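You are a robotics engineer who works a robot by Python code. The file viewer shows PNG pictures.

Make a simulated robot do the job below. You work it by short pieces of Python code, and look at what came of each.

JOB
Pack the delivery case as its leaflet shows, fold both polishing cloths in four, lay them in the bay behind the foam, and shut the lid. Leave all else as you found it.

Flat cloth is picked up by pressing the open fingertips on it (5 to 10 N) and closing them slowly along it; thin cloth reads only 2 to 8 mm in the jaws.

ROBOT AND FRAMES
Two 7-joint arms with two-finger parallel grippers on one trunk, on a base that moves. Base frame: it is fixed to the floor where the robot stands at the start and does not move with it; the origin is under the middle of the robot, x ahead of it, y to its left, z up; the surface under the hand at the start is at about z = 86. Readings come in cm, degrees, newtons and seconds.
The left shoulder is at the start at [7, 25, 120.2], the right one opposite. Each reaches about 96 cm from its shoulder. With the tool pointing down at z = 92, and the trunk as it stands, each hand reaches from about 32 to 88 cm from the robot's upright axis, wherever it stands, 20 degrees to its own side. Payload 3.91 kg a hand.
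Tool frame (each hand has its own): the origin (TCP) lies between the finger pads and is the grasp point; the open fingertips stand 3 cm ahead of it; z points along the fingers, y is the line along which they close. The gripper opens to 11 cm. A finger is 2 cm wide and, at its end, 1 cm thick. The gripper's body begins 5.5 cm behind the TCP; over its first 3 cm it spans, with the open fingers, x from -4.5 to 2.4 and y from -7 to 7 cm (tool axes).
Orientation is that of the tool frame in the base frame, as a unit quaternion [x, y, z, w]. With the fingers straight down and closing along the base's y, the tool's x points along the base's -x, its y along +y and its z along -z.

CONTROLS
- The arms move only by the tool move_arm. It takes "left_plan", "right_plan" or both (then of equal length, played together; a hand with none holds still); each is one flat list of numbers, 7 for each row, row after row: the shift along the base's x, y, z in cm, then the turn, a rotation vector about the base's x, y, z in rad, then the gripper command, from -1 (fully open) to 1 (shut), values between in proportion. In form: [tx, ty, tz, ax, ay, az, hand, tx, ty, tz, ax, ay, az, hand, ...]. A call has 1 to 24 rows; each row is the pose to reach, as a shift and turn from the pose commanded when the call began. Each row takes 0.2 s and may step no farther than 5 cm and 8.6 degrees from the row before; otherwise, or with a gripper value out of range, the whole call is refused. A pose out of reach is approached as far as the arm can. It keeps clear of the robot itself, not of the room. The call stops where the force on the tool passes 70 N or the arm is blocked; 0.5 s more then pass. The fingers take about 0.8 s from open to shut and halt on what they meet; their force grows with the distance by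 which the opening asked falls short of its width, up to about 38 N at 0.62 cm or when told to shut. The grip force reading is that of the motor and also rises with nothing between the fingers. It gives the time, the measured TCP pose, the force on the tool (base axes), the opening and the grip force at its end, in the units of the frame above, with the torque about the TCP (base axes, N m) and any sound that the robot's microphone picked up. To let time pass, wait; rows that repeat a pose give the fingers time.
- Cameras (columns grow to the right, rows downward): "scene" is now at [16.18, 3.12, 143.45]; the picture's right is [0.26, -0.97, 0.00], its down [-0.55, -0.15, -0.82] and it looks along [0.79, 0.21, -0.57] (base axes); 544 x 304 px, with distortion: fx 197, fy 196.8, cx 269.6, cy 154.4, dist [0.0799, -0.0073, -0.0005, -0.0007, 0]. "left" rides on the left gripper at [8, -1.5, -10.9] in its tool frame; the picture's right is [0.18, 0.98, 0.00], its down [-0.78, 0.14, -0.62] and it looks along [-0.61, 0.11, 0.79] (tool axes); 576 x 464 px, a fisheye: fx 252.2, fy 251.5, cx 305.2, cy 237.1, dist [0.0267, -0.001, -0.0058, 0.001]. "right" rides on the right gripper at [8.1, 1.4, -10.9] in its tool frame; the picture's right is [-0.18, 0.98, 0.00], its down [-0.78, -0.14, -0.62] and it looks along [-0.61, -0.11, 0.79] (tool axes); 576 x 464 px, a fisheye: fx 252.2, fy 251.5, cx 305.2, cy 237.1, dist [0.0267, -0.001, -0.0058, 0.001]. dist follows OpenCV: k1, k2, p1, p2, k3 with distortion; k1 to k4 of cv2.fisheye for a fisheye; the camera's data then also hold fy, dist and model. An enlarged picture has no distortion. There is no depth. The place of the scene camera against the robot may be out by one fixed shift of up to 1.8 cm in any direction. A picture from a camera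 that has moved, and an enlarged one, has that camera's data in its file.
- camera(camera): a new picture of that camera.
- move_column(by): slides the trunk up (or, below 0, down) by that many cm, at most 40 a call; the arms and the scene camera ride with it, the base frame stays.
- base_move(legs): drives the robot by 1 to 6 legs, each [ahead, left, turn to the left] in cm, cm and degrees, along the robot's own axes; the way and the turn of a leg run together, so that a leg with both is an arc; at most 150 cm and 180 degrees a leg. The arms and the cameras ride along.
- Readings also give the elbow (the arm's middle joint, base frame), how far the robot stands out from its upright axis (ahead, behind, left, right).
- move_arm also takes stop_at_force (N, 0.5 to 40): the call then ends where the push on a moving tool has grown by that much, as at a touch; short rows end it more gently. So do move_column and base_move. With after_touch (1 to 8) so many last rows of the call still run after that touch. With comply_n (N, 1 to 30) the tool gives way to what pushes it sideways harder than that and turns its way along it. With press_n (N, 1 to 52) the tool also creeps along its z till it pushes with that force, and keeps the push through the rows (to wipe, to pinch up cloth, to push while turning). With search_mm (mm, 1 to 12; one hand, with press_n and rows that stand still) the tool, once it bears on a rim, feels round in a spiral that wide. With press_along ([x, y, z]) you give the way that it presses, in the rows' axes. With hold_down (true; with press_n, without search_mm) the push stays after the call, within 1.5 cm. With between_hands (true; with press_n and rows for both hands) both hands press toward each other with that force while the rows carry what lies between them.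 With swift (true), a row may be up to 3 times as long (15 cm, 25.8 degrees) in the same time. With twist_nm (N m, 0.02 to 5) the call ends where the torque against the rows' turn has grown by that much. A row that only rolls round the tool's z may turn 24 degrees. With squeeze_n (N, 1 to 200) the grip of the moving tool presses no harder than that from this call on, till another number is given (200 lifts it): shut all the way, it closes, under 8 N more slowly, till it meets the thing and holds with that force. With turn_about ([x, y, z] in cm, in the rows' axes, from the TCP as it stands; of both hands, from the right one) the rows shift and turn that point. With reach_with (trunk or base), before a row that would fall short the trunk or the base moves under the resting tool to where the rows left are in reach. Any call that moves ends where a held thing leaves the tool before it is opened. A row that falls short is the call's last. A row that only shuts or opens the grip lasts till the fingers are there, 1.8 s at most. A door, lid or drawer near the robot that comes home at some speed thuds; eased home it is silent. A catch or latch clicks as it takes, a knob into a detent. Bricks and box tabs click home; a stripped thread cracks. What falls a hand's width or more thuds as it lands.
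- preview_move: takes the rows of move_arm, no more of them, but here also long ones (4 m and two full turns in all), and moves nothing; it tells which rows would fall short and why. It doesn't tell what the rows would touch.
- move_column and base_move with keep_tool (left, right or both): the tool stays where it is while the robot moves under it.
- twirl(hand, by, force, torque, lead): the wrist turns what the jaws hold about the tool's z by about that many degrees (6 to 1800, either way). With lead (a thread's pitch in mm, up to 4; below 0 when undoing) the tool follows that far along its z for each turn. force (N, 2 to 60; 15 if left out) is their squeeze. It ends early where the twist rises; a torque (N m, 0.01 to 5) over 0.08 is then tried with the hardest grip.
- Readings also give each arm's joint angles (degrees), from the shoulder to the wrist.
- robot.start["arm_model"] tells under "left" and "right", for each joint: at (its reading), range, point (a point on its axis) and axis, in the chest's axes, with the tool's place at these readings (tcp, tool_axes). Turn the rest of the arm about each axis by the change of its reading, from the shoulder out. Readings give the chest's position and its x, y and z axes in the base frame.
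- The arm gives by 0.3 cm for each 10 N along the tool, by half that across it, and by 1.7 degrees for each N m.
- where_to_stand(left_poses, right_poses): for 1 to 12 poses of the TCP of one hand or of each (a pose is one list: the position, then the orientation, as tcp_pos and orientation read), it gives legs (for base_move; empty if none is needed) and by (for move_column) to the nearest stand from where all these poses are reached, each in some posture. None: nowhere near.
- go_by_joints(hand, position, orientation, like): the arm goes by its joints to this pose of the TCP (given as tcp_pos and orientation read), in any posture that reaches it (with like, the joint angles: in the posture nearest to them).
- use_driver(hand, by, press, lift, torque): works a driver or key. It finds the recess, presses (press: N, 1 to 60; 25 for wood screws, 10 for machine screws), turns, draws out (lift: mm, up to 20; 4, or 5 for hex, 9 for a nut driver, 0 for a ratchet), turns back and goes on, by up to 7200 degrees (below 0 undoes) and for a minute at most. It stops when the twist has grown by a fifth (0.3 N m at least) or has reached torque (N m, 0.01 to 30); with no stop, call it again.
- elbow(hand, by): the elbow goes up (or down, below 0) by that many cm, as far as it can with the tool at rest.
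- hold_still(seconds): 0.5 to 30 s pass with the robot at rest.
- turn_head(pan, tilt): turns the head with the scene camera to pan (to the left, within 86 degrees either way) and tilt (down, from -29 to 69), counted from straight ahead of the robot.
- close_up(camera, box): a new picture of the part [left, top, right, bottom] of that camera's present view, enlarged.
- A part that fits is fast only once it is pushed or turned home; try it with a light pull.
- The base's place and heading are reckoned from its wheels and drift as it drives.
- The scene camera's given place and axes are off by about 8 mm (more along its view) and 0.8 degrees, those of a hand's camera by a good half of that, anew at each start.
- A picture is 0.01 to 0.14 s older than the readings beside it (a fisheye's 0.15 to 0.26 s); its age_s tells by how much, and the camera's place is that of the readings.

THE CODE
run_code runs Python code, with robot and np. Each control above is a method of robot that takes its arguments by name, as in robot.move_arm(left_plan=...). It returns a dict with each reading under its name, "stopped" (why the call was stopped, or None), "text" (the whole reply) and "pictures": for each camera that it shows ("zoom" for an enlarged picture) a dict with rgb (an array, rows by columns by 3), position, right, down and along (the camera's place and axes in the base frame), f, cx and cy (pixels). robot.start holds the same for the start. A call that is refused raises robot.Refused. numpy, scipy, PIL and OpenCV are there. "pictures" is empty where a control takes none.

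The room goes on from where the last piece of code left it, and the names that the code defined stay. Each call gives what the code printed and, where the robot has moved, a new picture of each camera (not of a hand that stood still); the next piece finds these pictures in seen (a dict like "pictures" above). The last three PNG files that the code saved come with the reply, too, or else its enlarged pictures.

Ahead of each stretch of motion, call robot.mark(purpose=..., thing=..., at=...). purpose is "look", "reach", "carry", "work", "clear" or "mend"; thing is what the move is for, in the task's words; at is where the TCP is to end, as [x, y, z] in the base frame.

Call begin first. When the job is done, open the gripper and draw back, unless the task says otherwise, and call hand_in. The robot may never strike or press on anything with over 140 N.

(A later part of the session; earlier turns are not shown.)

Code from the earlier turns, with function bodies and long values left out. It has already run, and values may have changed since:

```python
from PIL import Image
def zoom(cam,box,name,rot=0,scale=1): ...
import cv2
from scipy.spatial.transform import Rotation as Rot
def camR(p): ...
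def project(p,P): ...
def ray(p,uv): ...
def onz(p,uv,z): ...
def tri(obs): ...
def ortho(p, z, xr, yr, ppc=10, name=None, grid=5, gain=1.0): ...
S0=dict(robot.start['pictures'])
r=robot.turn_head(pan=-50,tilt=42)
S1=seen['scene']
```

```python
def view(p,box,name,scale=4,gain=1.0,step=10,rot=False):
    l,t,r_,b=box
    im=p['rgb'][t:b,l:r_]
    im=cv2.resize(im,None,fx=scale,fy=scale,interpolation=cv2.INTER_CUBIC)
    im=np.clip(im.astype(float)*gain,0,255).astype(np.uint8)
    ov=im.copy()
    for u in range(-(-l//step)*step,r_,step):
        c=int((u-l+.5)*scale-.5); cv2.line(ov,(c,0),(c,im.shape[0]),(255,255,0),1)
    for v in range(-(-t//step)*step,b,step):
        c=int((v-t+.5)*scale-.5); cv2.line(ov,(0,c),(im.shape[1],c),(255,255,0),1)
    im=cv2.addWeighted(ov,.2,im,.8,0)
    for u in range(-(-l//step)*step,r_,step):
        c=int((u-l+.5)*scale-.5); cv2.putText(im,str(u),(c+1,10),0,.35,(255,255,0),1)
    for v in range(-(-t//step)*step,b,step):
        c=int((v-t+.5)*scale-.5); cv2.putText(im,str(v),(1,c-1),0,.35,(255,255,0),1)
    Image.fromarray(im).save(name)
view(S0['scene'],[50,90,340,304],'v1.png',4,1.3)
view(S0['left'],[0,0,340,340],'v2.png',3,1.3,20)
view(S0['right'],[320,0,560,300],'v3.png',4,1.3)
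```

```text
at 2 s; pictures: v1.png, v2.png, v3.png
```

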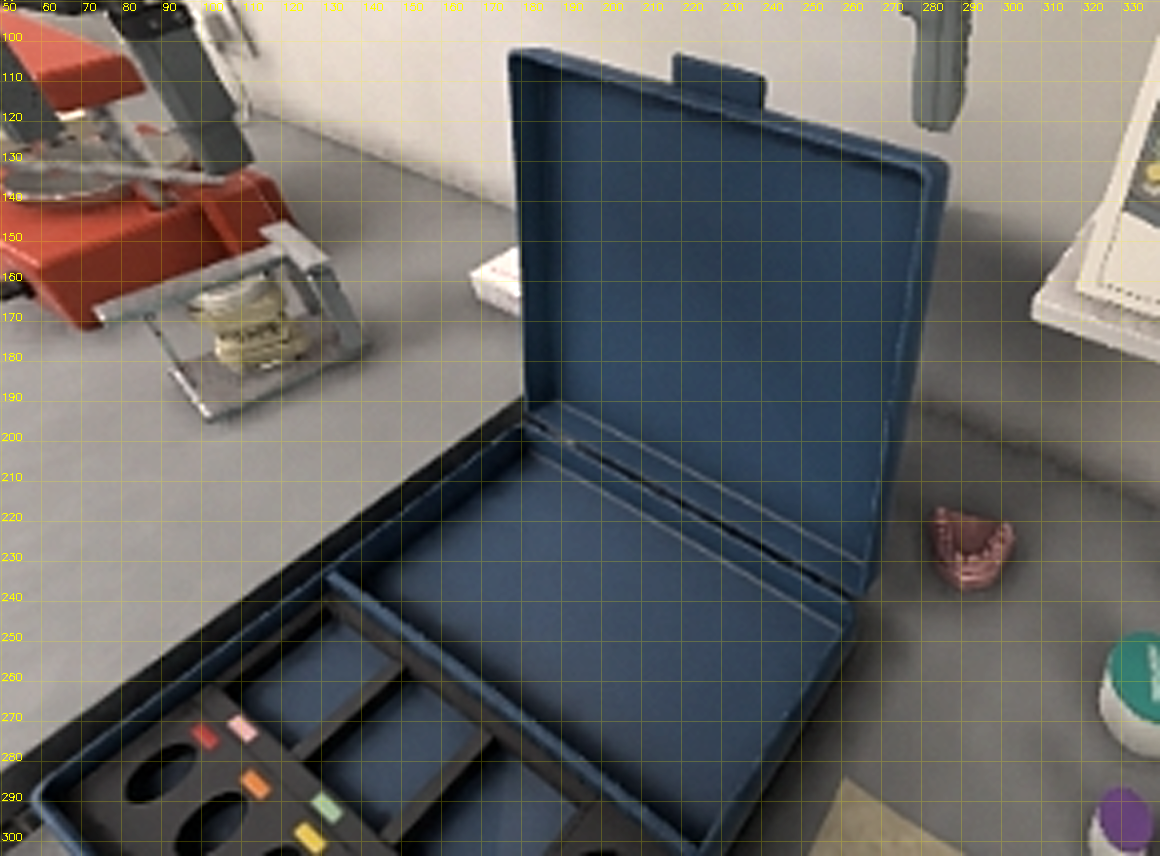

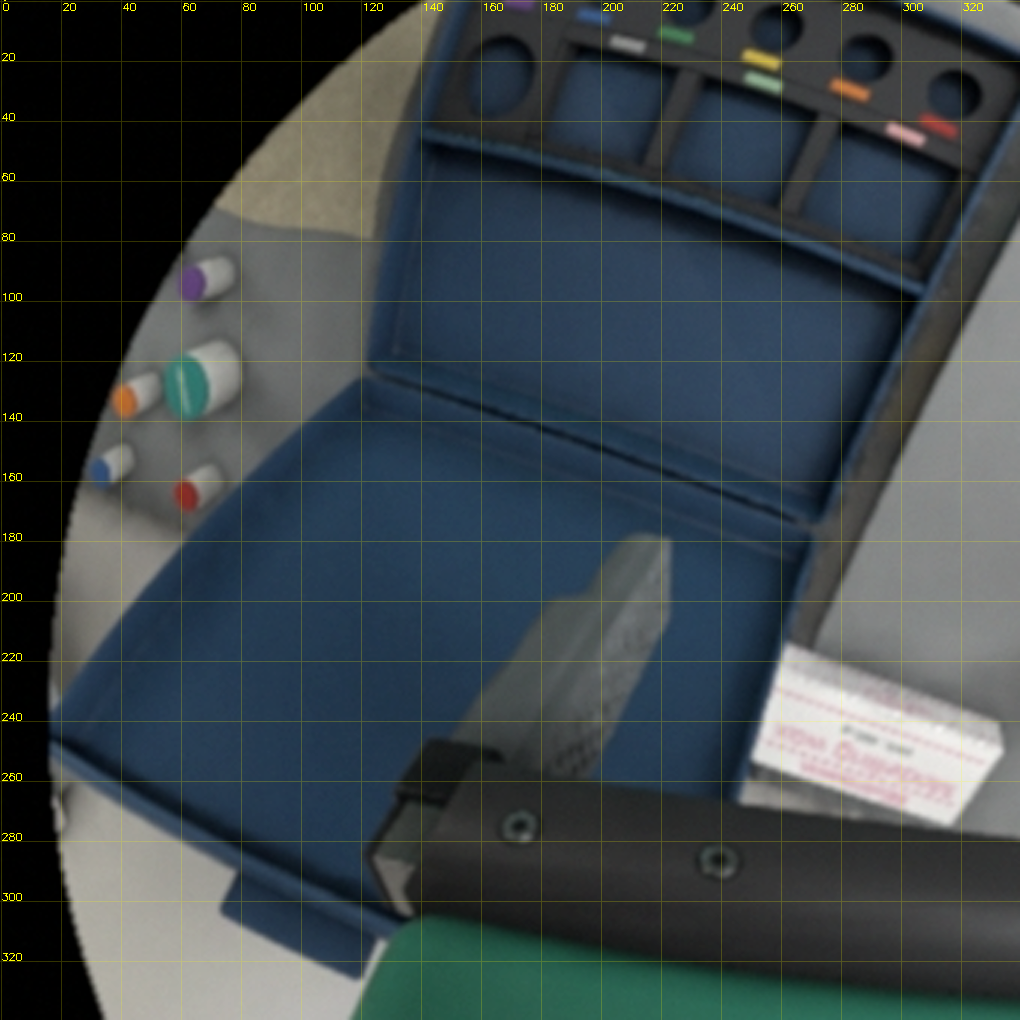

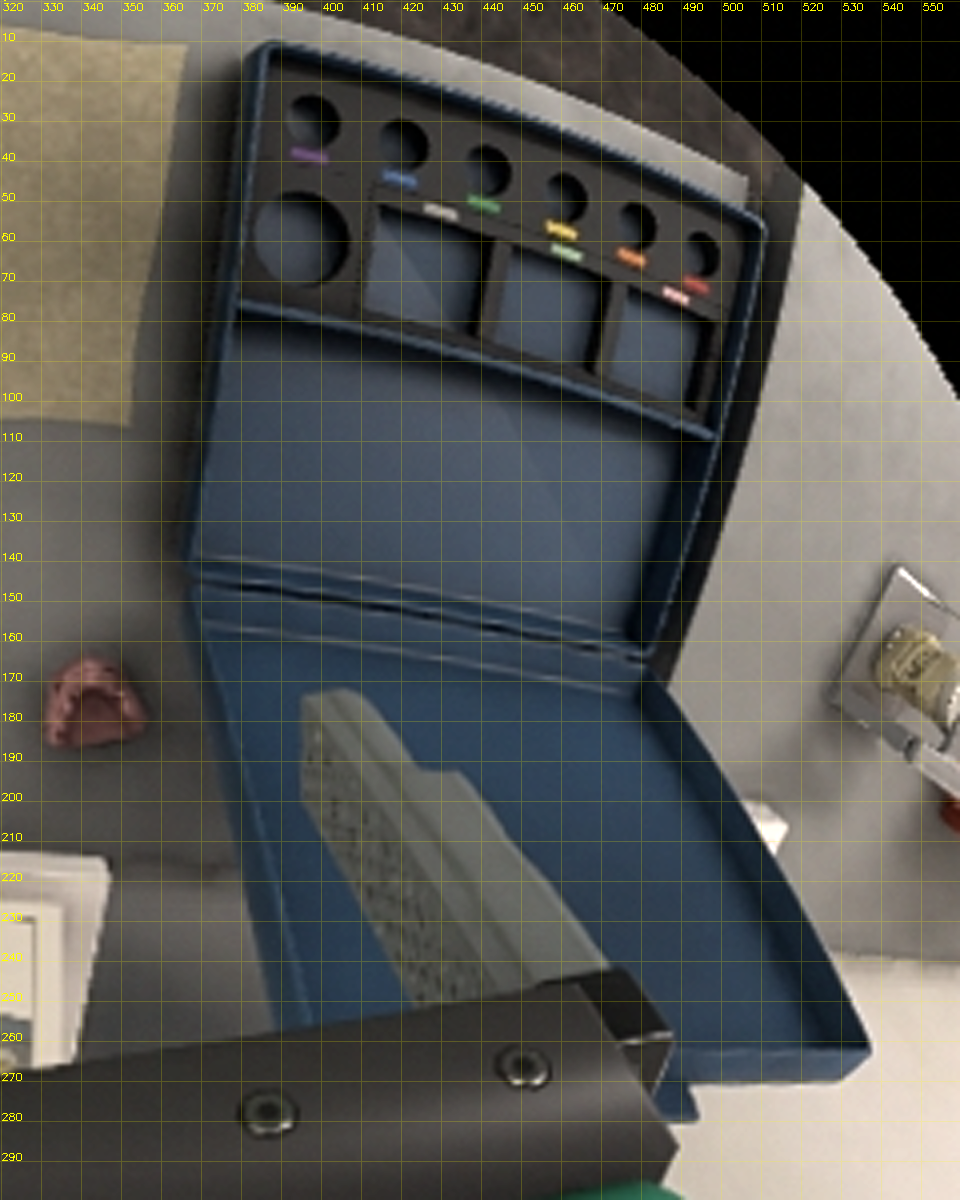

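```python
sc,lf,rt=S0['scene'],S0['left'],S0['right']
def T(name,obs):
    X,res=tri(obs); print(name,np.round(X,1),res); return X
T('lid top left (rim)',[(sc,(177.5,103.5)),(rt,(537,262))])
T('lid top right (rim)',[(sc,(281,132)),(lf,(16,243))])
T('tab left',[(sc,(218,103.5)),(rt,(494,279.5)),(lf,(119.5,325.5))])
T('tab right',[(sc,(240.5,109)),(lf,(73.5,303))])
T('hinge right',[(sc,(264,239)),(rt,(367,145.5)),(lf,(122,124))])
T('hinge left',[(sc,(180.5,195)),(rt,(483,165)),(lf,(271,175))])
T('red label',[(sc,(100.5,273.5)),(rt,(493.5,70.5)),(lf,(312,41.5))])
T('pink label',[(sc,(110,271.5)),(rt,(488.5,73.3)),(lf,(301.3,44.3))])
T('orange label',[(sc,(113.3,285.3)),(rt,(477.3,64)),(lf,(282.6,29.5))])
T('lgreen label',[(sc,(131.2,291.3)),(rt,(461,62.6)),(lf,(254,27))])
T('yellow label',[(sc,(127,299)),(rt,(459.8,57)),(lf,(253.3,19.3))])
T('grey label',[(rt,(429.6,52.3)),(lf,(209,14))])
T('divider left',[(sc,(132,233)),(rt,(498,108.5)),(lf,(307.5,96))])
T('divider right',[(sc,(224,302)),(rt,(379,75)),(lf,(140,43))])
T('front left corner',[(sc,(57.5,289)),(rt,(510,55))])
T('cloth corner',[(sc,(260.5,284)),(rt,(352.3,106))])
T('shelf left front top',[(sc,(307.5,165.5)),(rt,(347,217))])
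T('purple vial top',[(sc,(330.5,294.5)),(rt,(284.7,125)),(lf,(63.3,94))])
T('red vial top',[(sc,(350.5,231)),(rt,(280.3,197)),(lf,(62,164.5))])
T('jar top',[(sc,(338,260)),(rt,(285.7,160)),(lf,(62,128.5))])
view(S1,[150,100,350,300],'v1.png',5,1.3)
view(S0['right'],[60,20,260,230],'v2.png',5,1.3)
```

```text
lid top left (rim) [ 58.2  39.  124.9] [0.35 0.35]
lid top right (rim) [ 55.6  11.  121.4] [0.36 0.36]
tab left [ 63.2  30.9 123.5] [0.71 0.72 0.21]
tab right [ 61.9  23.2 123.4] [0.16 0.16]
hinge right [47.6 13.3 90.2] [0.52 0.74 0.27]
hinge left [55.6 46.8 91.1] [0.87 0.93 0.27]
red label [29.6 50.1 89.2] [0.91 1.17 0.33]
pink label [30.5 48.4 89.2] [0.9  1.12 0.3 ]
orange label [28.3 44.8 89.1] [0.86 1.08 0.29]
lgreen label [28.3 39.8 88.9] [0.8  1.05 0.31]
yellow label [26.8 39.5 88.9] [0.79 1.03 0.3 ]
grey label [25.6 31.2 88. ] [0.52 0.52]
divider left [39.7 51.  90.4] [1.03 1.06 0.29]
divider right [31.1 17.8 89.8] [0.75 0.84 0.23]
front left corner [24.1 46.3 99.6] [0.01 0.01]
cloth corner [36.6 10.6 91.4] [0.08 0.08]
shelf left front top [ 45.5   3.9 121.2] [0.11 0.11]
purple vial top [39.3 -5.2 90. ] [0.14 0.53 0.4 ]
red vial top [ 58.  -10.8  89.7] [0.26 0.49 0.42]
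jar top [47.8 -6.9 90.3] [0.17 0.46 0.46]
at 2 s; pictures: v1.png, v2.png
```

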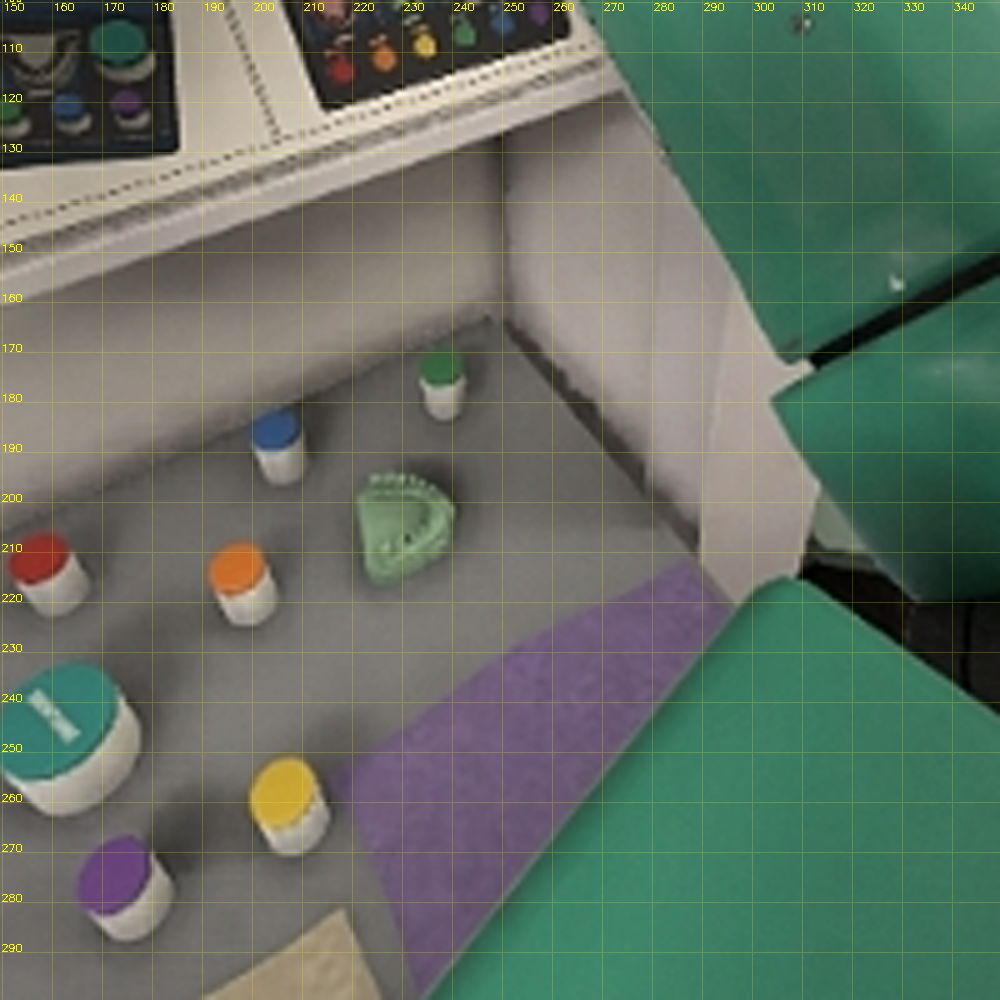

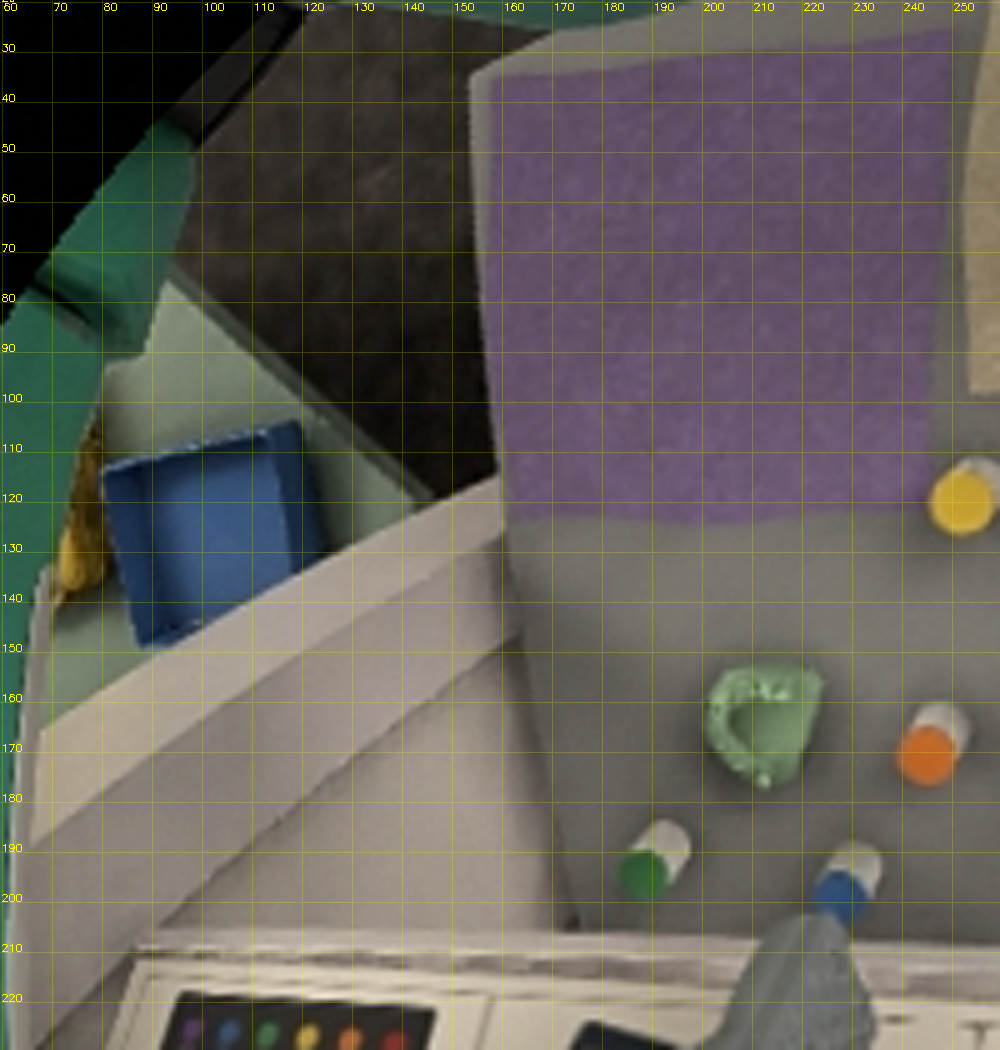

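```python
Z={}
Z['l_floor']=zoom('left',[130,0,400,40],'z1.png',180,1.6)
Z['r_floor']=zoom('right',[230,0,520,40],'z2.png',180,1.6)
Z['s_pillar']=zoom('scene',[200,0,420,230],'z3.png',0,2)
for k in ['l_floor','r_floor']: print({a:(b if a!='rgb' else b.shape) for a,b in Z[k].items()})
```

```text
{'position': array([ 34.92,  49.99, 136.57]), 'right': array([-1.794e-01,  9.838e-01, -2.000e-04]), 'down': array([0.7761, 0.1416, 0.6145]), 'along': array([ 0.6046,  0.11  , -0.7889]), 'f': 212.3, 'cx': 455.0, 'cy': 455.0, 'age_s': 0.25, 'rgb': (576, 576, 3)}
{'position': array([ 26.76,   1.8 , 148.66]), 'right': array([ 1.790e-01,  9.838e-01, -5.000e-04]), 'down': array([ 0.7759, -0.1408,  0.6149]), 'along': array([ 0.6049, -0.1105, -0.7886]), 'f': 222.9, 'cx': 97.8, 'cy': 477.9, 'age_s': 0.187, 'rgb': (576, 576, 3)}
at 2 s; pictures: z1.png, z2.png, z3.png
```

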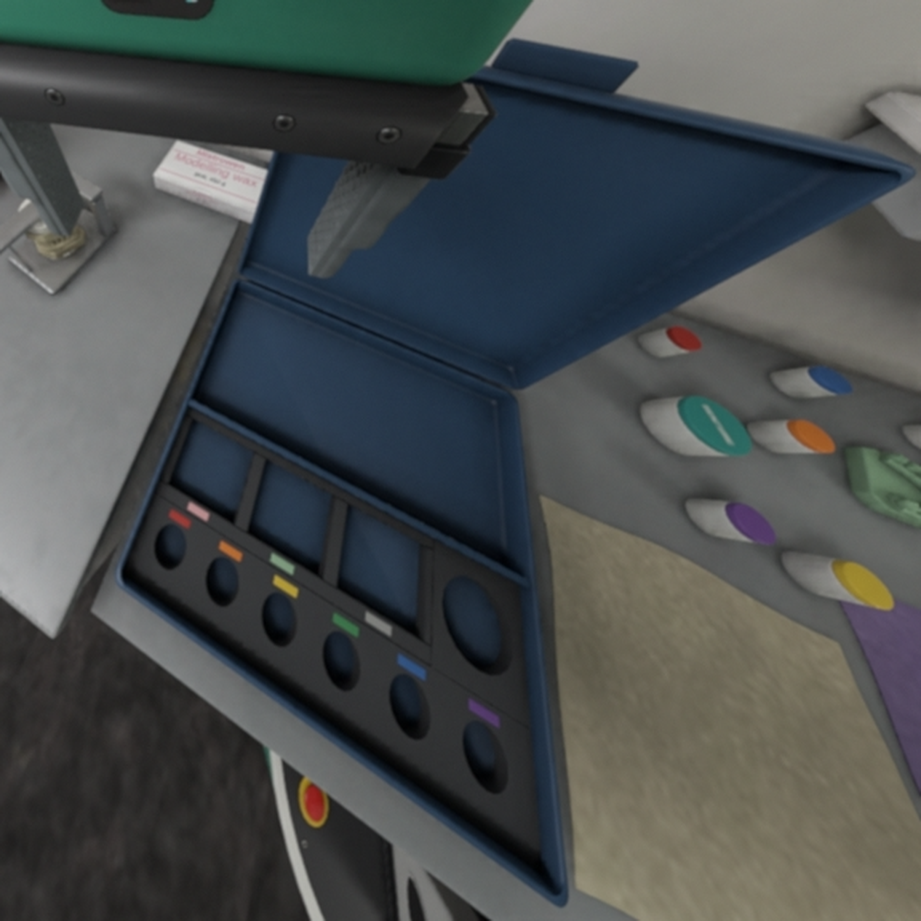

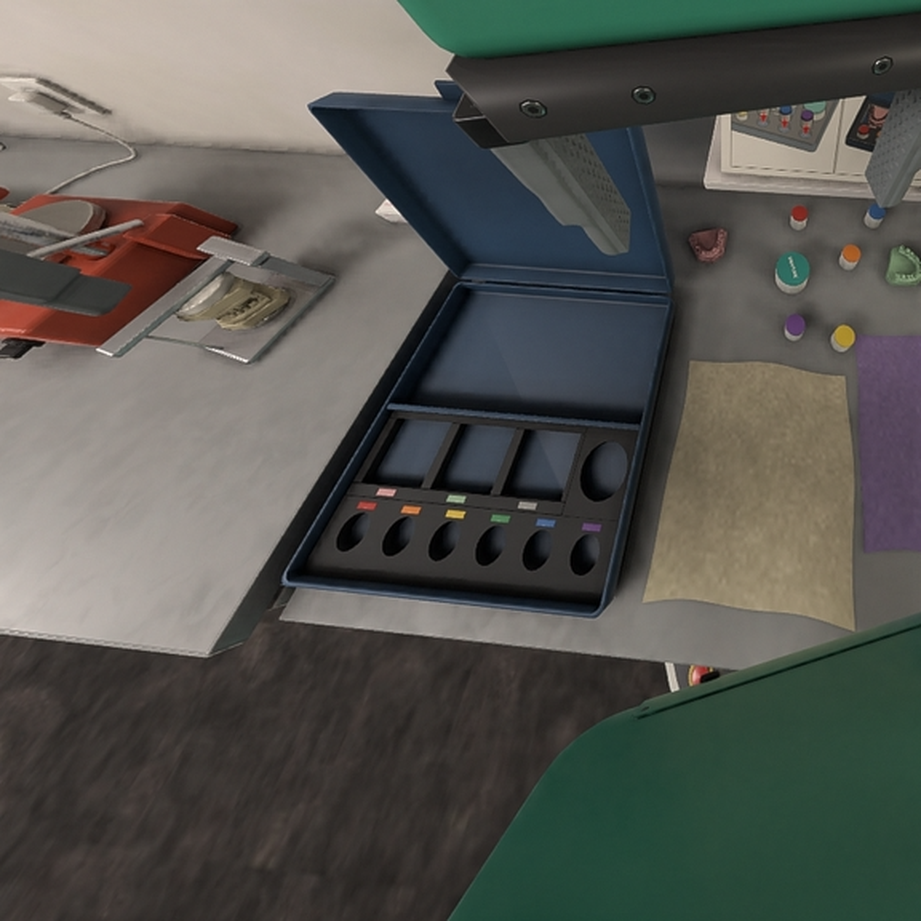

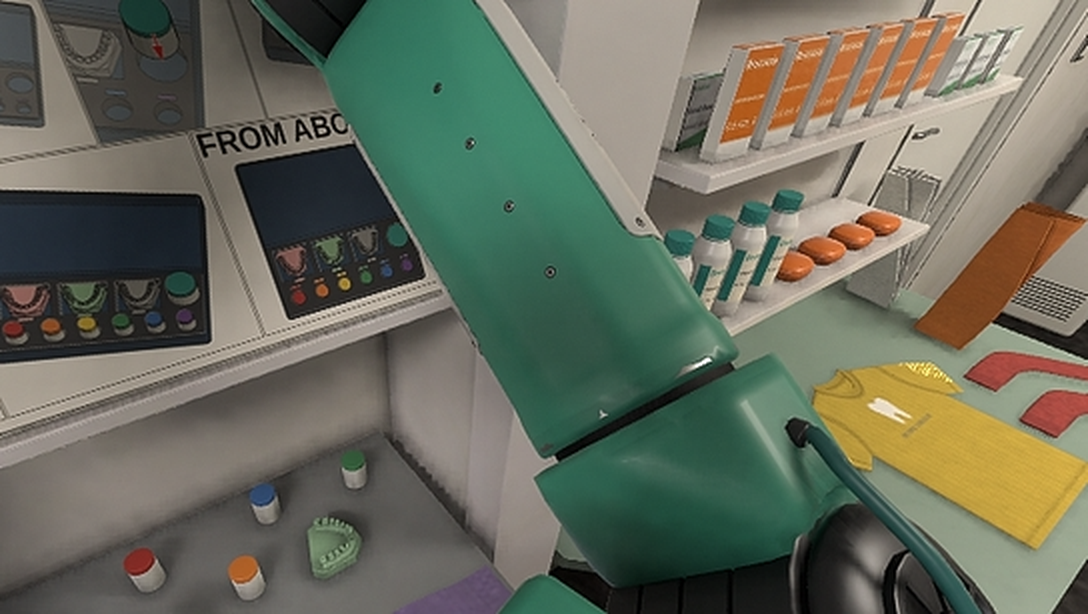

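```python
Z['r_pink']=zoom('right',[320,155,365,200],'z1.png',180,1.3)
Z['r_green']=zoom('right',[190,142,235,187],'z2.png',180,1.3)
Z['r_foam']=zoom('right',[375,5,515,125],'z3.png',180,1.6)
Z['r_things']=robot.close_up(camera='right',box=[170,100,365,215])['pictures']['zoom']
Z['r_cloths']=robot.close_up(camera='right',box=[150,0,370,130])['pictures']['zoom']
Z['l_foam']=robot.close_up(camera='left',box=[135,0,345,110])['pictures']['zoom']
Z['l_things']=robot.close_up(camera='left',box=[20,70,130,180])['pictures']['zoom']
Z['s1_things']=robot.close_up(camera='scene',box=[130,160,270,300])['pictures']['zoom']
Z['s1_pink']=robot.close_up(camera='scene',box=[30,235,130,304])['pictures']['zoom']
TH=np.radians(-13.3)
def toT(P):
    P=np.asarray(P,float); c,s_=np.cos(TH),np.sin(TH)
    return np.stack([c*P[...,0]+s_*P[...,1],-s_*P[...,0]+c*P[...,1],P[...,2]],-1)
def toB(P):
    P=np.asarray(P,float); c,s_=np.cos(TH),np.sin(TH)
    return np.stack([c*P[...,0]-s_*P[...,1],s_*P[...,0]+c*P[...,1],P[...,2]],-1)
def orthoT(p,z,ar,br,ppc=10,name=None,grid=5,gain=1.0,alpha=.3):
    xs=ar[1]-(np.arange(int((ar[1]-ar[0])*ppc))+.5)/ppc
    ys=br[1]-(np.arange(int((br[1]-br[0])*ppc))+.5)/ppc
    X,Y=np.meshgrid(xs,ys,indexing='ij')
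    uv=project(p,toB(np.stack([X,Y,np.full_like(X,z)],-1)))
    uv=np.nan_to_num(uv,nan=-10).astype(np.float32)
    im=cv2.remap(np.ascontiguousarray(p['rgb']),uv[...,0],uv[...,1],cv2.INTER_CUBIC)
    im=np.clip(im.astype(float)*gain,0,255).astype(np.uint8)
    raw=im.copy()
    if grid:
        ov=im.copy()
        A=np.arange(np.ceil(ar[0]/grid)*grid,ar[1],grid); B=np.arange(np.ceil(br[0]/grid)*grid,br[1],grid)
        for x in A:
            r_=int(round((ar[1]-x)*ppc-.5)); cv2.line(ov,(0,r_),(im.shape[1],r_),(255,255,0),1)
        for y in B:
            c=int(round((br[1]-y)*ppc-.5)); cv2.line(ov,(c,0),(c,im.shape[0]),(255,255,0),1)
        im=cv2.addWeighted(ov,alpha,im,1-alpha,0)
        for x in A:
            r_=int(round((ar[1]-x)*ppc-.5)); cv2.putText(im,'%g'%x,(2,r_-2),0,.4,(255,255,0),1)
        for y in B:
            c=int(round((br[1]-y)*ppc-.5)); cv2.putText(im,'%g'%y,(c+2,12),0,.4,(255,255,0),1)
    if name: Image.fromarray(im).save(name)
    return raw if name else im
```

```text
at 2 s; pictures: z1.png, z2.png, z3.png
```

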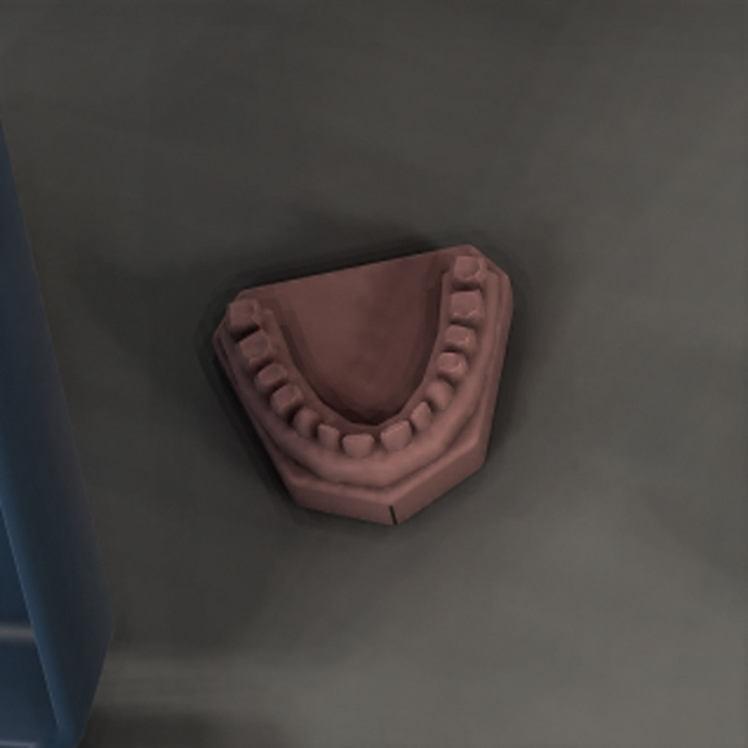

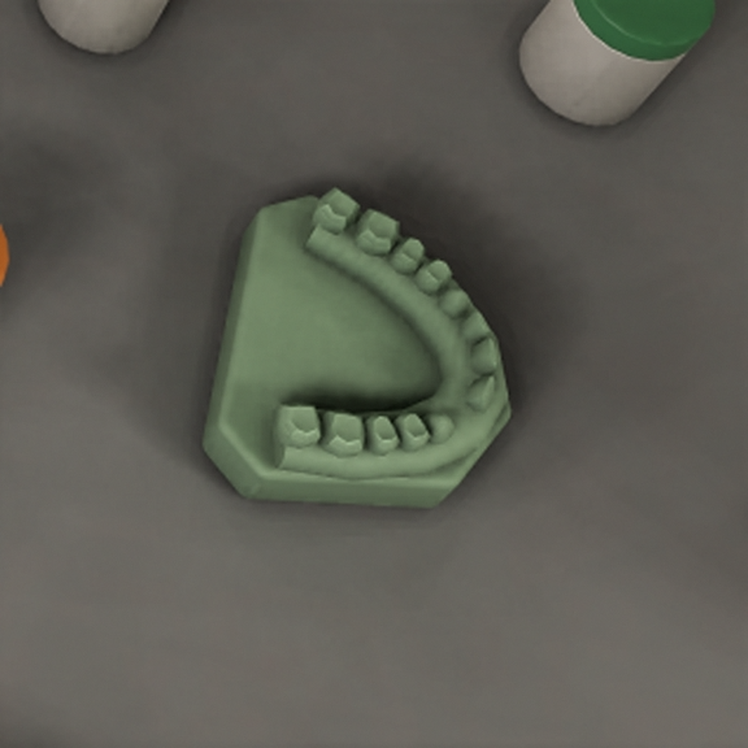

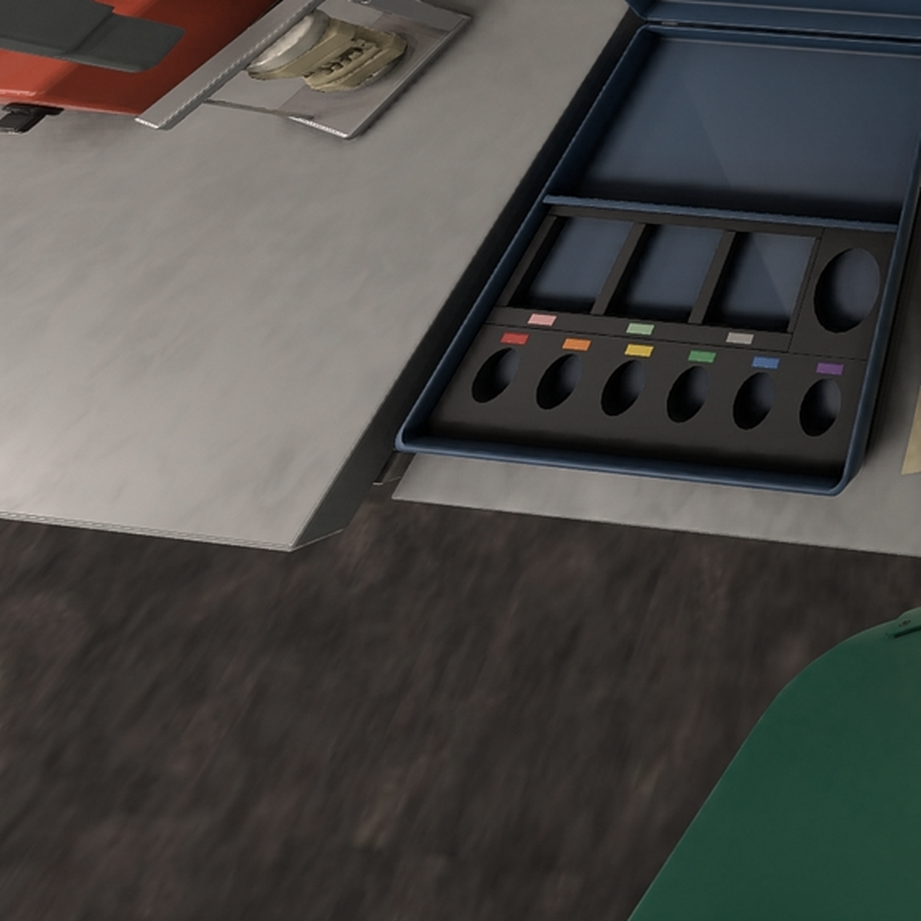

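```python
orthoT(Z['r_foam'],88.6,(8,32),(21,61),28,'o1.png',grid=2,gain=1.8)
orthoT(Z['l_foam'],88.6,(8,32),(21,61),28,'o2.png',grid=2,gain=1.8)
a=orthoT(Z['r_pink'],87,(48,58),(14,24),50,None,grid=1,gain=1.8)
b=orthoT(Z['r_green'],87,(45,55),(-21,-11),50,None,grid=1,gain=1.3)
Image.fromarray(np.hstack([a,b])).save('o3.png')
```

```text
at 2 s; pictures: o1.png, o2.png, o3.png
```

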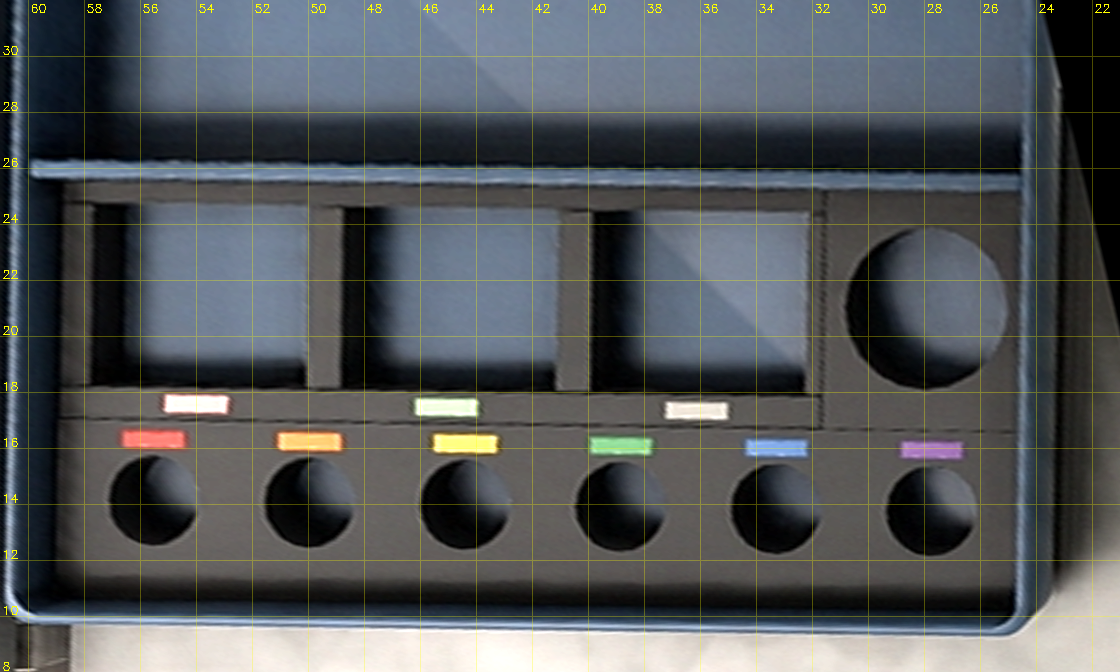

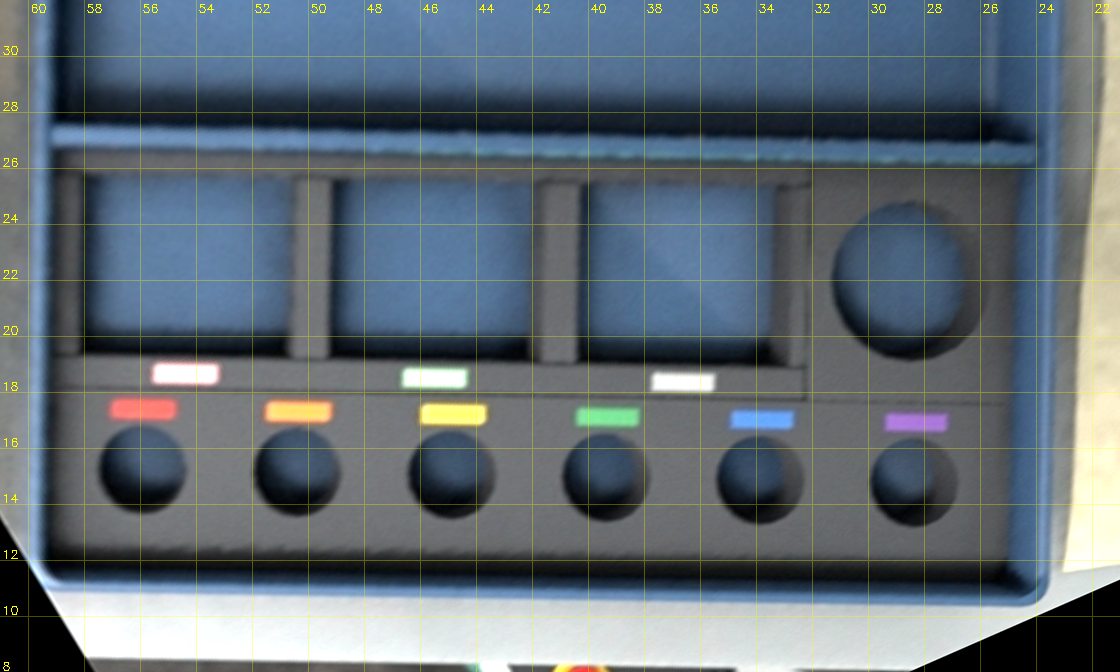

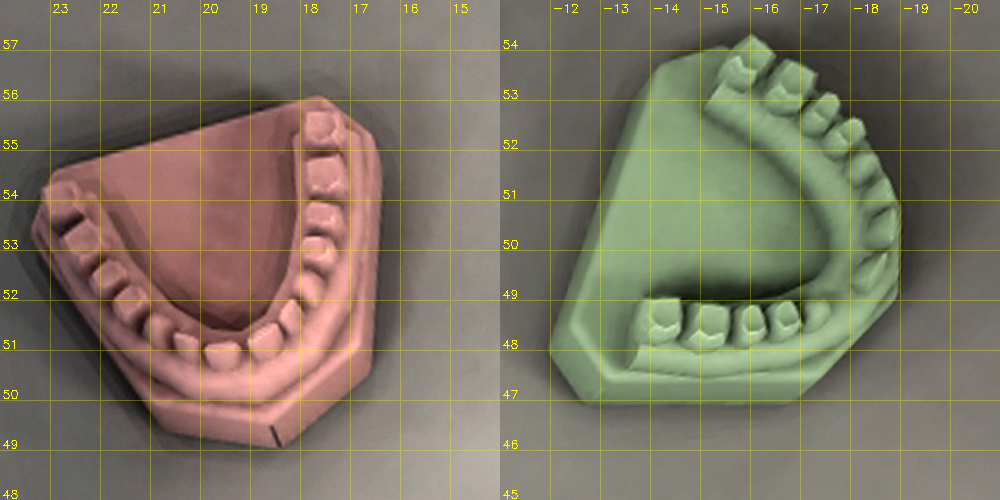

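```python
from scipy.optimize import least_squares
AM=robot.start['arm_model']
def fk(hand,q,chest=None):
    m=AM[hand]; R=np.eye(3); t=np.zeros(3); pts=[]; axs=[]
    for i in range(7):
        p=np.array(m['point'][i]); ax=np.array(m['axis'][i]); ax=ax/np.linalg.norm(ax)
        pts.append(R@p+t); axs.append(R@ax)
        Ri=Rot.from_rotvec(ax*np.radians(q[i]-m['at'][i])).as_matrix()
        t=R@(p-Ri@p)+t; R=R@Ri
    tcp=R@np.array(m['tcp'])+t
    Rt=R@np.array(m['tool_axes']).T
    pts=np.array(pts); axs=np.array(axs)
    if chest is not None:
        cp,cR=chest
        return cR@tcp+cp, cR@Rt, pts@cR.T+cp, axs@cR.T
    return tcp,Rt,pts,axs
def chest_of(r): return np.array(r['chest position']),np.array(r['chest axes']).T
for h in ['left','right']:
    tcp,Rt,pts,axs=fk(h,r[h+'_joint angles'],chest_of(r))
    print(h,np.round(tcp,2),r[h+'_tcp_pos'],np.round(pts,1))
    tcp,Rt,pts,axs=fk(h,[0]*7)
    print('zero',np.round(tcp,1),np.round(Rt,2),np.round(pts,1),np.round(axs,2))
```

```text
left [ 42.49  51.2  125.81] [42.84, 51.47, 125.59] [[  7.   17.5 120.2]
 [  7.   25.  120.2]
 [  6.3  35.4 126.2]
 [  6.7  59.6 140.4]
 [ 18.4  58.1 142.6]
 [ 42.5  51.2 144.8]
 [ 42.5  51.2 139.3]]
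zero [  6.9  25.  -95.9] [[-1. -0.  0.]
 [-0.  1.  0.]
 [-0.  0. -1.]] [[  6.7  17.2   0.1]
 [  6.7  24.8   0.1]
 [  6.7  24.8 -11.9]
 [  8.8  24.9 -39.9]
 [  6.8  24.9 -51.7]
 [  6.9  24.9 -76.9]
 [  6.9  24.9 -82.4]] [[ 0. -1. -0.]
 [ 1. -0.  0.]
 [-0. -0.  1.]
 [-0. -1. -0.]
 [-0. -0.  1.]
 [ 0. -1. -0.]
 [-0. -0.  1.]]
right [3.4280e+01 3.0000e-02 1.3801e+02] [34.55, 0.39, 137.87] [[  7.  -17.4 120.2]
 [  7.  -25.  120.2]
 [ 16.8 -28.  126.4]
 [ 39.7 -33.3 141.7]
 [ 39.1 -22.8 147.4]
 [ 34.2  -0.  157. ]
 [ 34.3   0.  151.5]]
zero [  6.9 -25.  -96. ] [[-1. -0.  0.]
 [-0.  1.  0.]
 [-0.  0. -1.]] [[  6.7 -17.6   0. ]
 [  6.7 -25.2   0. ]
 [  6.7 -25.2 -12. ]
 [  8.8 -25.1 -40. ]
 [  6.8 -25.1 -51.8]
 [  6.9 -25.1 -77. ]
 [  6.9 -25.1 -82.5]] [[ 0. -1. -0.]
 [-1.  0. -0.]
 [ 0.  0. -1.]
 [ 0. -1. -0.]
 [ 0.  0. -1.]
 [ 0. -1. -0.]
 [ 0.  0. -1.]]
at 2 s; pictures: none, as the robot has not moved
```

```python
def rayT(p,uv): return toT(np.asarray(p['position'],float)),toT(ray(p,uv))
def az(p,uv,zs=(110,115,120)):
    o,d=rayT(p,uv); return [np.round(o+d*(z-o[2])/d[2],1).tolist() for z in zs]
print('S1 bottom edge',az(S1,(150,160.5)),az(S1,(274,117.5)))
print('S0 bottom edge',az(sc,(307.5,169.5)),az(sc,(340,180)))
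print('rt bottom edge',az(rt,(90,206)),az(rt,(250,209)),az(rt,(346,214)))
print('left shelf corner',az(Z['l_floor'],(575-866/1.6,575-103/1.6)))
for uv in [(159,115),(160.5,126),(163.5,146.5),(175,205)]: print('rt pillar base',np.round(toT(onz(rt,uv,86)),1))
for uv in [(248,163),(278,197),(289.5,208)]: print('S1 pillar base',np.round(toT(onz(S1,uv,86)),1))
for uv in [(67,166),(66,188),(92,205)]:
    o,d=rayT(rt,uv); print('rt pillar edge dir',np.round(o,1),np.round(d[:2]/np.linalg.norm(d[:2]),3))
for uv in [(313,197),(294,163),(279,135)]:
    o,d=rayT(S1,uv); print('S1 pillar edge dir',np.round(o,1),np.round(d[:2]/np.linalg.norm(d[:2]),3))
print('table corner',toT(onz(rt,(153.5,34.5),86)))
print('grey',toT(onz(S1,(45,292),86.5)))
orthoT(Z['s1_pink'],86.5,(45,70),(10,38),30,'o1.png',grid=2,gain=2.2)
```

```text
S1 bottom edge [[56.7, -2.9, 110.0], [50.0, -3.2, 115.0], [43.3, -3.5, 120.0]] [[55.0, -37.3, 110.0], [48.5, -32.3, 115.0], [42.1, -27.2, 120.0]]
S0 bottom edge [[56.0, 17.2, 110.0], [49.9, 15.7, 115.0], [43.7, 14.1, 120.0]] [[55.9, 8.8, 110.0], [49.8, 8.5, 115.0], [43.7, 8.2, 120.0]]
rt bottom edge [[49.3, -39.6, 110.0], [46.3, -33.5, 115.0], [43.2, -27.3, 120.0]] [[49.8, -0.9, 110.0], [46.7, 0.3, 115.0], [43.5, 1.4, 120.0]] [[50.0, 16.7, 110.0], [46.8, 15.5, 115.0], [43.7, 14.4, 120.0]]
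left shelf corner [[88.0, -6.4, 110.0], [75.7, 5.5, 115.0], [63.4, 17.4, 120.0]]
rt pillar base [ 35.7 -30.   86. ]
rt pillar base [ 38.8 -30.1  86. ]
rt pillar base [ 44.7 -30.2  86. ]
rt pillar base [ 63.9 -30.7  86. ]
S1 pillar base [ 64.6 -32.   86. ]
S1 pillar base [ 44.3 -31.4  86. ]
S1 pillar base [ 38.8 -31.8  86. ]
rt pillar edge dir [ 25.6   7.9 148.6] [ 0.254 -0.967]
rt pillar edge dir [ 25.6   7.9 148.6] [ 0.326 -0.945]
rt pillar edge dir [ 25.6   7.9 148.6] [ 0.449 -0.894]
S1 pillar edge dir [ 13.6  -4.8 142.1] [ 0.546 -0.838]
S1 pillar edge dir [ 13.6  -4.8 142.1] [ 0.687 -0.727]
S1 pillar edge dir [ 13.6  -4.8 142.1] [ 0.765 -0.644]
table corner [ 13.82796195 -29.58515079  86.        ]
grey [55.89626723 26.12967918 86.5       ]
at 2 s; pictures: o1.png
```

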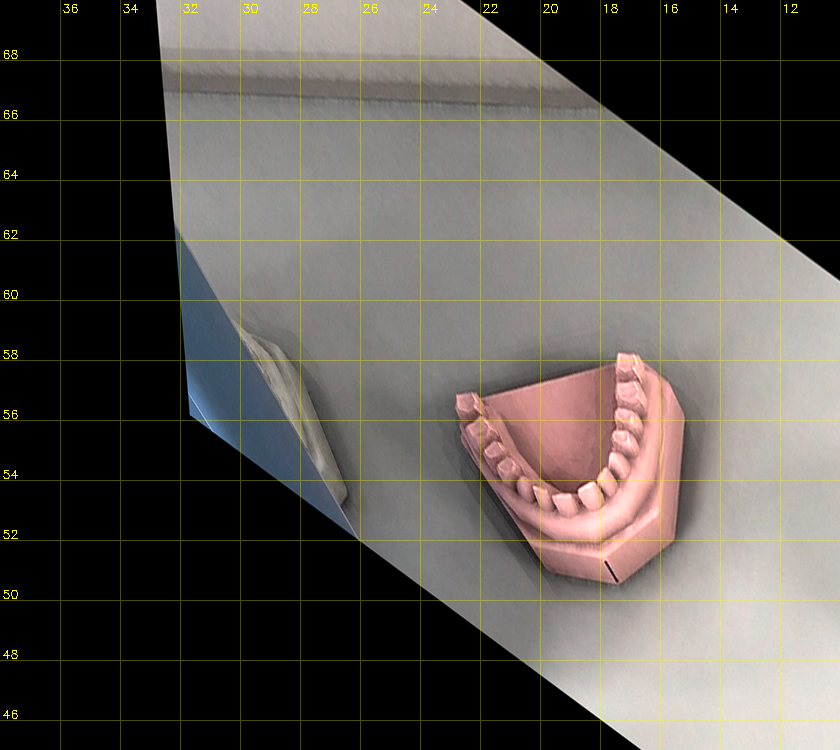

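```python
RTB=Rot.from_euler('z',TH).as_matrix()   # table -> base
def Rtool(yaw,tilt=0,roll=0):
    """table frame. yaw: heading (deg) of the tool's -x (0: camera on the robot's side). tilt about the closing axis: + fingers point along heading (camera goes low), - camera on top. roll about the heading."""
    R0=np.array([[-1,0,0],[0,1,0],[0,0,-1]],float).T
    return Rot.from_euler('z',yaw,degrees=True).as_matrix()@Rot.from_euler('x',roll,degrees=True).as_matrix()@Rot.from_euler('y',-tilt,degrees=True).as_matrix()@R0
print(np.round(Rtool(0,30),2))
def boxd(P,lo,hi):
    d=np.maximum(np.array(lo)-P,P-np.array(hi))
    return np.linalg.norm(np.maximum(d,0),axis=-1)+np.minimum(d.max(-1),0)
ENV={'lid_angle':105.0,'hinge':(43.3,90.2),'cb':(24.0,59.3),'ca':10.2}
def envd(P):
    out={}
    out['table']=boxd(P,(6.5,-30,80),(66,61,86))
    out['ltable']=boxd(P,(4,61,0),(70,200,90))
    out['wall']=65.0-P[:,0]
    out['side']=boxd(P,(35,-38,0),(70,-30,250))
    out['shelf']=boxd(P,(43.3,-40,119.7),(70,14.5,170))
    out['case']=boxd(P,(ENV['ca'],ENV['cb'][0],86),(ENV['hinge'][0],ENV['cb'][1],90.3))
    an=np.radians(ENV['lid_angle']); u=np.array([-np.cos(an),0,np.sin(an)]); n=np.array([np.sin(an),0,np.cos(an)])
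    Q=P-np.array([ENV['hinge'][0],0,ENV['hinge'][1]])
    L=np.stack([Q@u,P[:,1],Q@n],-1)
    out['lid']=np.minimum(boxd(L,(0,ENV['cb'][0],0),(33.2,ENV['cb'][1],3.3)),boxd(L,(33,37.5,1),(37,45.8,3.3)))
    return out
def grid3(xs,ys,zs): return np.array([[x,y,z] for x in xs for y in ys for z in zs],float)
def hand_spheres(hand,opening=11):
    sy=1.4 if hand=='right' else -1.5
    S=[]
    for p in grid3([-3.5,-1,1.4],np.linspace(-6,6,7),[-6.5,-8.5,-10.5,-12]): S.append([*p,1.0])
    for p in grid3([4,6,8,9],[sy-1.2,sy+1.2],[-11.5,-13]): S.append([*p,1.6])
    S+= [[0,0,-14,4.3],[0,0,-16.5,4.6],[0,0,-19,5.6]]
    return np.array(S)
def finger_spheres(opening):
    S=[]
    for s_ in (-1,1):
        for z in (2.5,1.5,0.5): 
            for x in (-.5,.5): S.append([x,s_*(opening/2+.5),z,.5])
        for z in (-.5,-2,-3.5,-5):
            for x in (-.3,.3): S.append([x,s_*(opening/2+.8),z,.85])
    return np.array(S)
def arm_spheres(hand,q,chestT):
    tcp,Rt,pts,axs=fk(hand,q,chestT)
    H=hand_spheres(hand); C=[H[:,:3]@Rt.T+tcp]; r_=[H[:,3]]; lab=['hand']*len(H)
    sh,el,wr=pts[1],pts[3],pts[5]
    for t in np.linspace(0,1,8): C.append([el+(wr-el)*t]); r_.append([7.0-1.5*t]); lab.append('fore')
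    for t in np.linspace(0.2,1,6): C.append([sh+(el-sh)*t]); r_.append([7.0]); lab.append('upper')
    return np.vstack(C),np.concatenate(r_),lab
def clearance(hand,q,chestT,skip=()):
    C,r_,lab=arm_spheres(hand,q,chestT); best=[]
    for k,d in envd(C).items():
        if k in skip: continue
        d=d-r_; i=np.argmin(d); best.append((round(float(d[i]),1),k,lab[i]))
    Cc=(C-chestT[0])@chestT[1]
    m=np.array([l!='upper' for l in lab])
    d=np.minimum(boxd(Cc,(-12,-17,-12),(14,17,8)),boxd(Cc,(-15,-11,-100),(8,11,30)))-r_
    d=np.where(m,d,99); i=np.argmin(d); best.append((round(float(d[i]),1),'self',lab[i]))
    return sorted(best)
def ik(hand,P,R,chestT,q0,w=0.02,elbow=None,we=0.0):
    rg=np.array(AM[hand]['range'],float); q0=np.clip(np.array(q0,float),rg[:,0]+1.01,rg[:,1]-1.01)
    def f(q):
        tcp,Rt,pts,axs=fk(hand,q,chestT)
        e=[(tcp-P),20*Rot.from_matrix(Rt@R.T).as_rotvec(),w*np.radians(q-q0)]
        if elbow is not None: e.append(we*(pts[3]-elbow))
        return np.concatenate(e)
    o=least_squares(f,q0,bounds=(rg[:,0]+1,rg[:,1]-1),max_nfev=60)
    return o.x,float(np.linalg.norm(o.fun[:6]))
def stand(a0,b0,z=120.2,head=0): return (np.array([a0,b0,z],float),Rot.from_euler('z',head,degrees=True).as_matrix())
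def ik_all(hand,P,R,chestT,n=24):
    """analytic sweep over the elbow's swivel; both wrist branches"""
    rg=np.array(AM[hand]['range'],float); out=[]
    Pc=chestT[1].T@(np.array(P,float)-chestT[0]); Rc=chestT[1].T@R
    S_=np.array([6.67,24.8 if hand=='left' else -25.2,0.05]); W=Pc-19.0*Rc[:,2]
    d=np.linalg.norm(W-S_); l1=np.hypot(40,2.1); l2=np.hypot(37,1.95)
    if d>l1+l2: return []
    u=(W-S_)/d; x=(l1*l1-l2*l2+d*d)/(2*d); h=np.sqrt(max(l1*l1-x*x,0))
    dn=np.array([0,0,-1.])-u*(-u[2]); dn/=np.linalg.norm(dn); sg=1 if hand=='left' else -1
    side=np.cross(dn,u)*(-sg)
    if side[1]*sg<0 and abs(u[0])>0.2: side=-side
    q4=np.degrees(np.pi-np.arccos((l1*l1+l2*l2-d*d)/(2*l1*l2)))+6.0
    for sw in np.arange(-30,181,360/n):
        e=np.cos(np.radians(sw))*dn+np.sin(np.radians(sw))*side
        E=S_+u*x+e*h
        a1=(E-S_)/l1; nrm=np.cross(e,u); nrm/=np.linalg.norm(nrm)  # elbow axis (=-y at zero)
        up=Rot.from_rotvec(-nrm*np.arctan2(2.1,40)).apply(a1)
        R3=np.stack([np.cross(-nrm,-up),-nrm,-up],1)
        a,b,c=Rot.from_matrix(R3).as_euler('YXZ',degrees=True)
        for (a_,b_,c_) in [(a,b,c),(a+180,180-b,c+180)]:
            q=[-a_,b_*sg,c_*sg,q4]
            q=[(v+180)%360-180 for v in q]
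            R4=R3@Rot.from_euler('y',-q4,degrees=True).as_matrix()
            Rw=R4.T@Rc@np.diag([-1,1,-1])
            e1,e2,e3=Rot.from_matrix(Rw).as_euler('ZYZ',degrees=True)
            for (f1,f2,f3) in [(e1,e2,e3),(e1+180,-e2,e3+180)]:
                qq=np.array(q+[(v+180)%360-180 for v in (f1*sg,-f2,f3*sg)])
                m=np.minimum(qq-rg[:,0],rg[:,1]-qq).min()
                if m>0: out.append((sw,qq,m))
    return out
ch=chest_of(r); chT=(toT(ch[0]),RTB.T@ch[1])
for h in ['right','left']:
    PT=toT(r[h+'_tcp_pos']); RT=RTB.T@Rot.from_quat(r[h+'_orientation']).as_matrix()
    for sw,qq,m in ik_all(h,PT,RT,chT):
        tcp,Rt,_,_=fk(h,qq,chT); print(h,sw,np.round(qq),round(m),np.round(np.linalg.norm(tcp-PT),2),np.round(np.degrees(Rot.from_matrix(Rt@RT.T).magnitude()),1))
    print(r[h+'_joint angles'],clearance(h,r[h+'_joint angles'],chT)[:3])
```

```text
[[-0.87  0.    0.5 ]
 [ 0.    1.    0.  ]
 [-0.5   0.   -0.87]]
right 105.0 [ 129.   17.  -74.  100.  134. -106.   96.] 9 0.15 0.2
right 105.0 [129.  17. -74. 100. -46. 106. -84.] 9 0.15 0.2
right 120.0 [141.  19. -87. 100. 141. -98.  87.] 17 0.17 0.2
right 120.0 [141.  19. -87. 100. -39.  98. -93.] 17 0.16 0.2
right 135.0 [ 153.   18. -101.  100.  150.  -91.   77.] 14 0.18 0.2
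right 135.0 [ 153.   18. -101.  100.  -30.   91. -103.] 17 0.18 0.2
right 150.0 [ 164.   15. -114.  100.  159.  -86.   66.] 5 0.19 0.2
right 150.0 [ 164.   15. -114.  100.  -21.   86. -114.] 6 0.19 0.2
[122.0, 14.6, -64.4, 100.9, -50.0, 112.3, -78.1] [(-10.0, 'shelf', 'upper'), (-0.3, 'side', 'fore'), (11.7, 'wall', 'upper')]
left 90.0 [  -2.  108.   25.  104.  114. -106.   21.] 9 0.21 0.2
left 90.0 [  -2.  108.   25.  104.  -66.  106. -159.] 9 0.21 0.2
left 105.0 [  6. 119.   8. 104. 122. -96.  16.] 19 0.23 0.2
left 105.0 [   6.  119.    8.  104.  -58.   96. -164.] 8 0.23 0.2
left 120.0 [  7. 131.  -3. 104. 130. -86.   8.] 16 0.25 0.2
left 120.0 [   7.  131.   -3.  104.  -50.   86. -172.] 0 0.25 0.2
left 135.0 [  5. 142. -11. 104. 141. -77.  -0.] 5 0.26 0.2
[6.5, 119.8, 7.0, 104.2, 122.3, -95.1, 15.8] [(19.2, 'lid', 'hand'), (28.7, 'case', 'upper'), (29.6, 'wall', 'hand')]
at 2 s; pictures: none, as the robot has not moved
```

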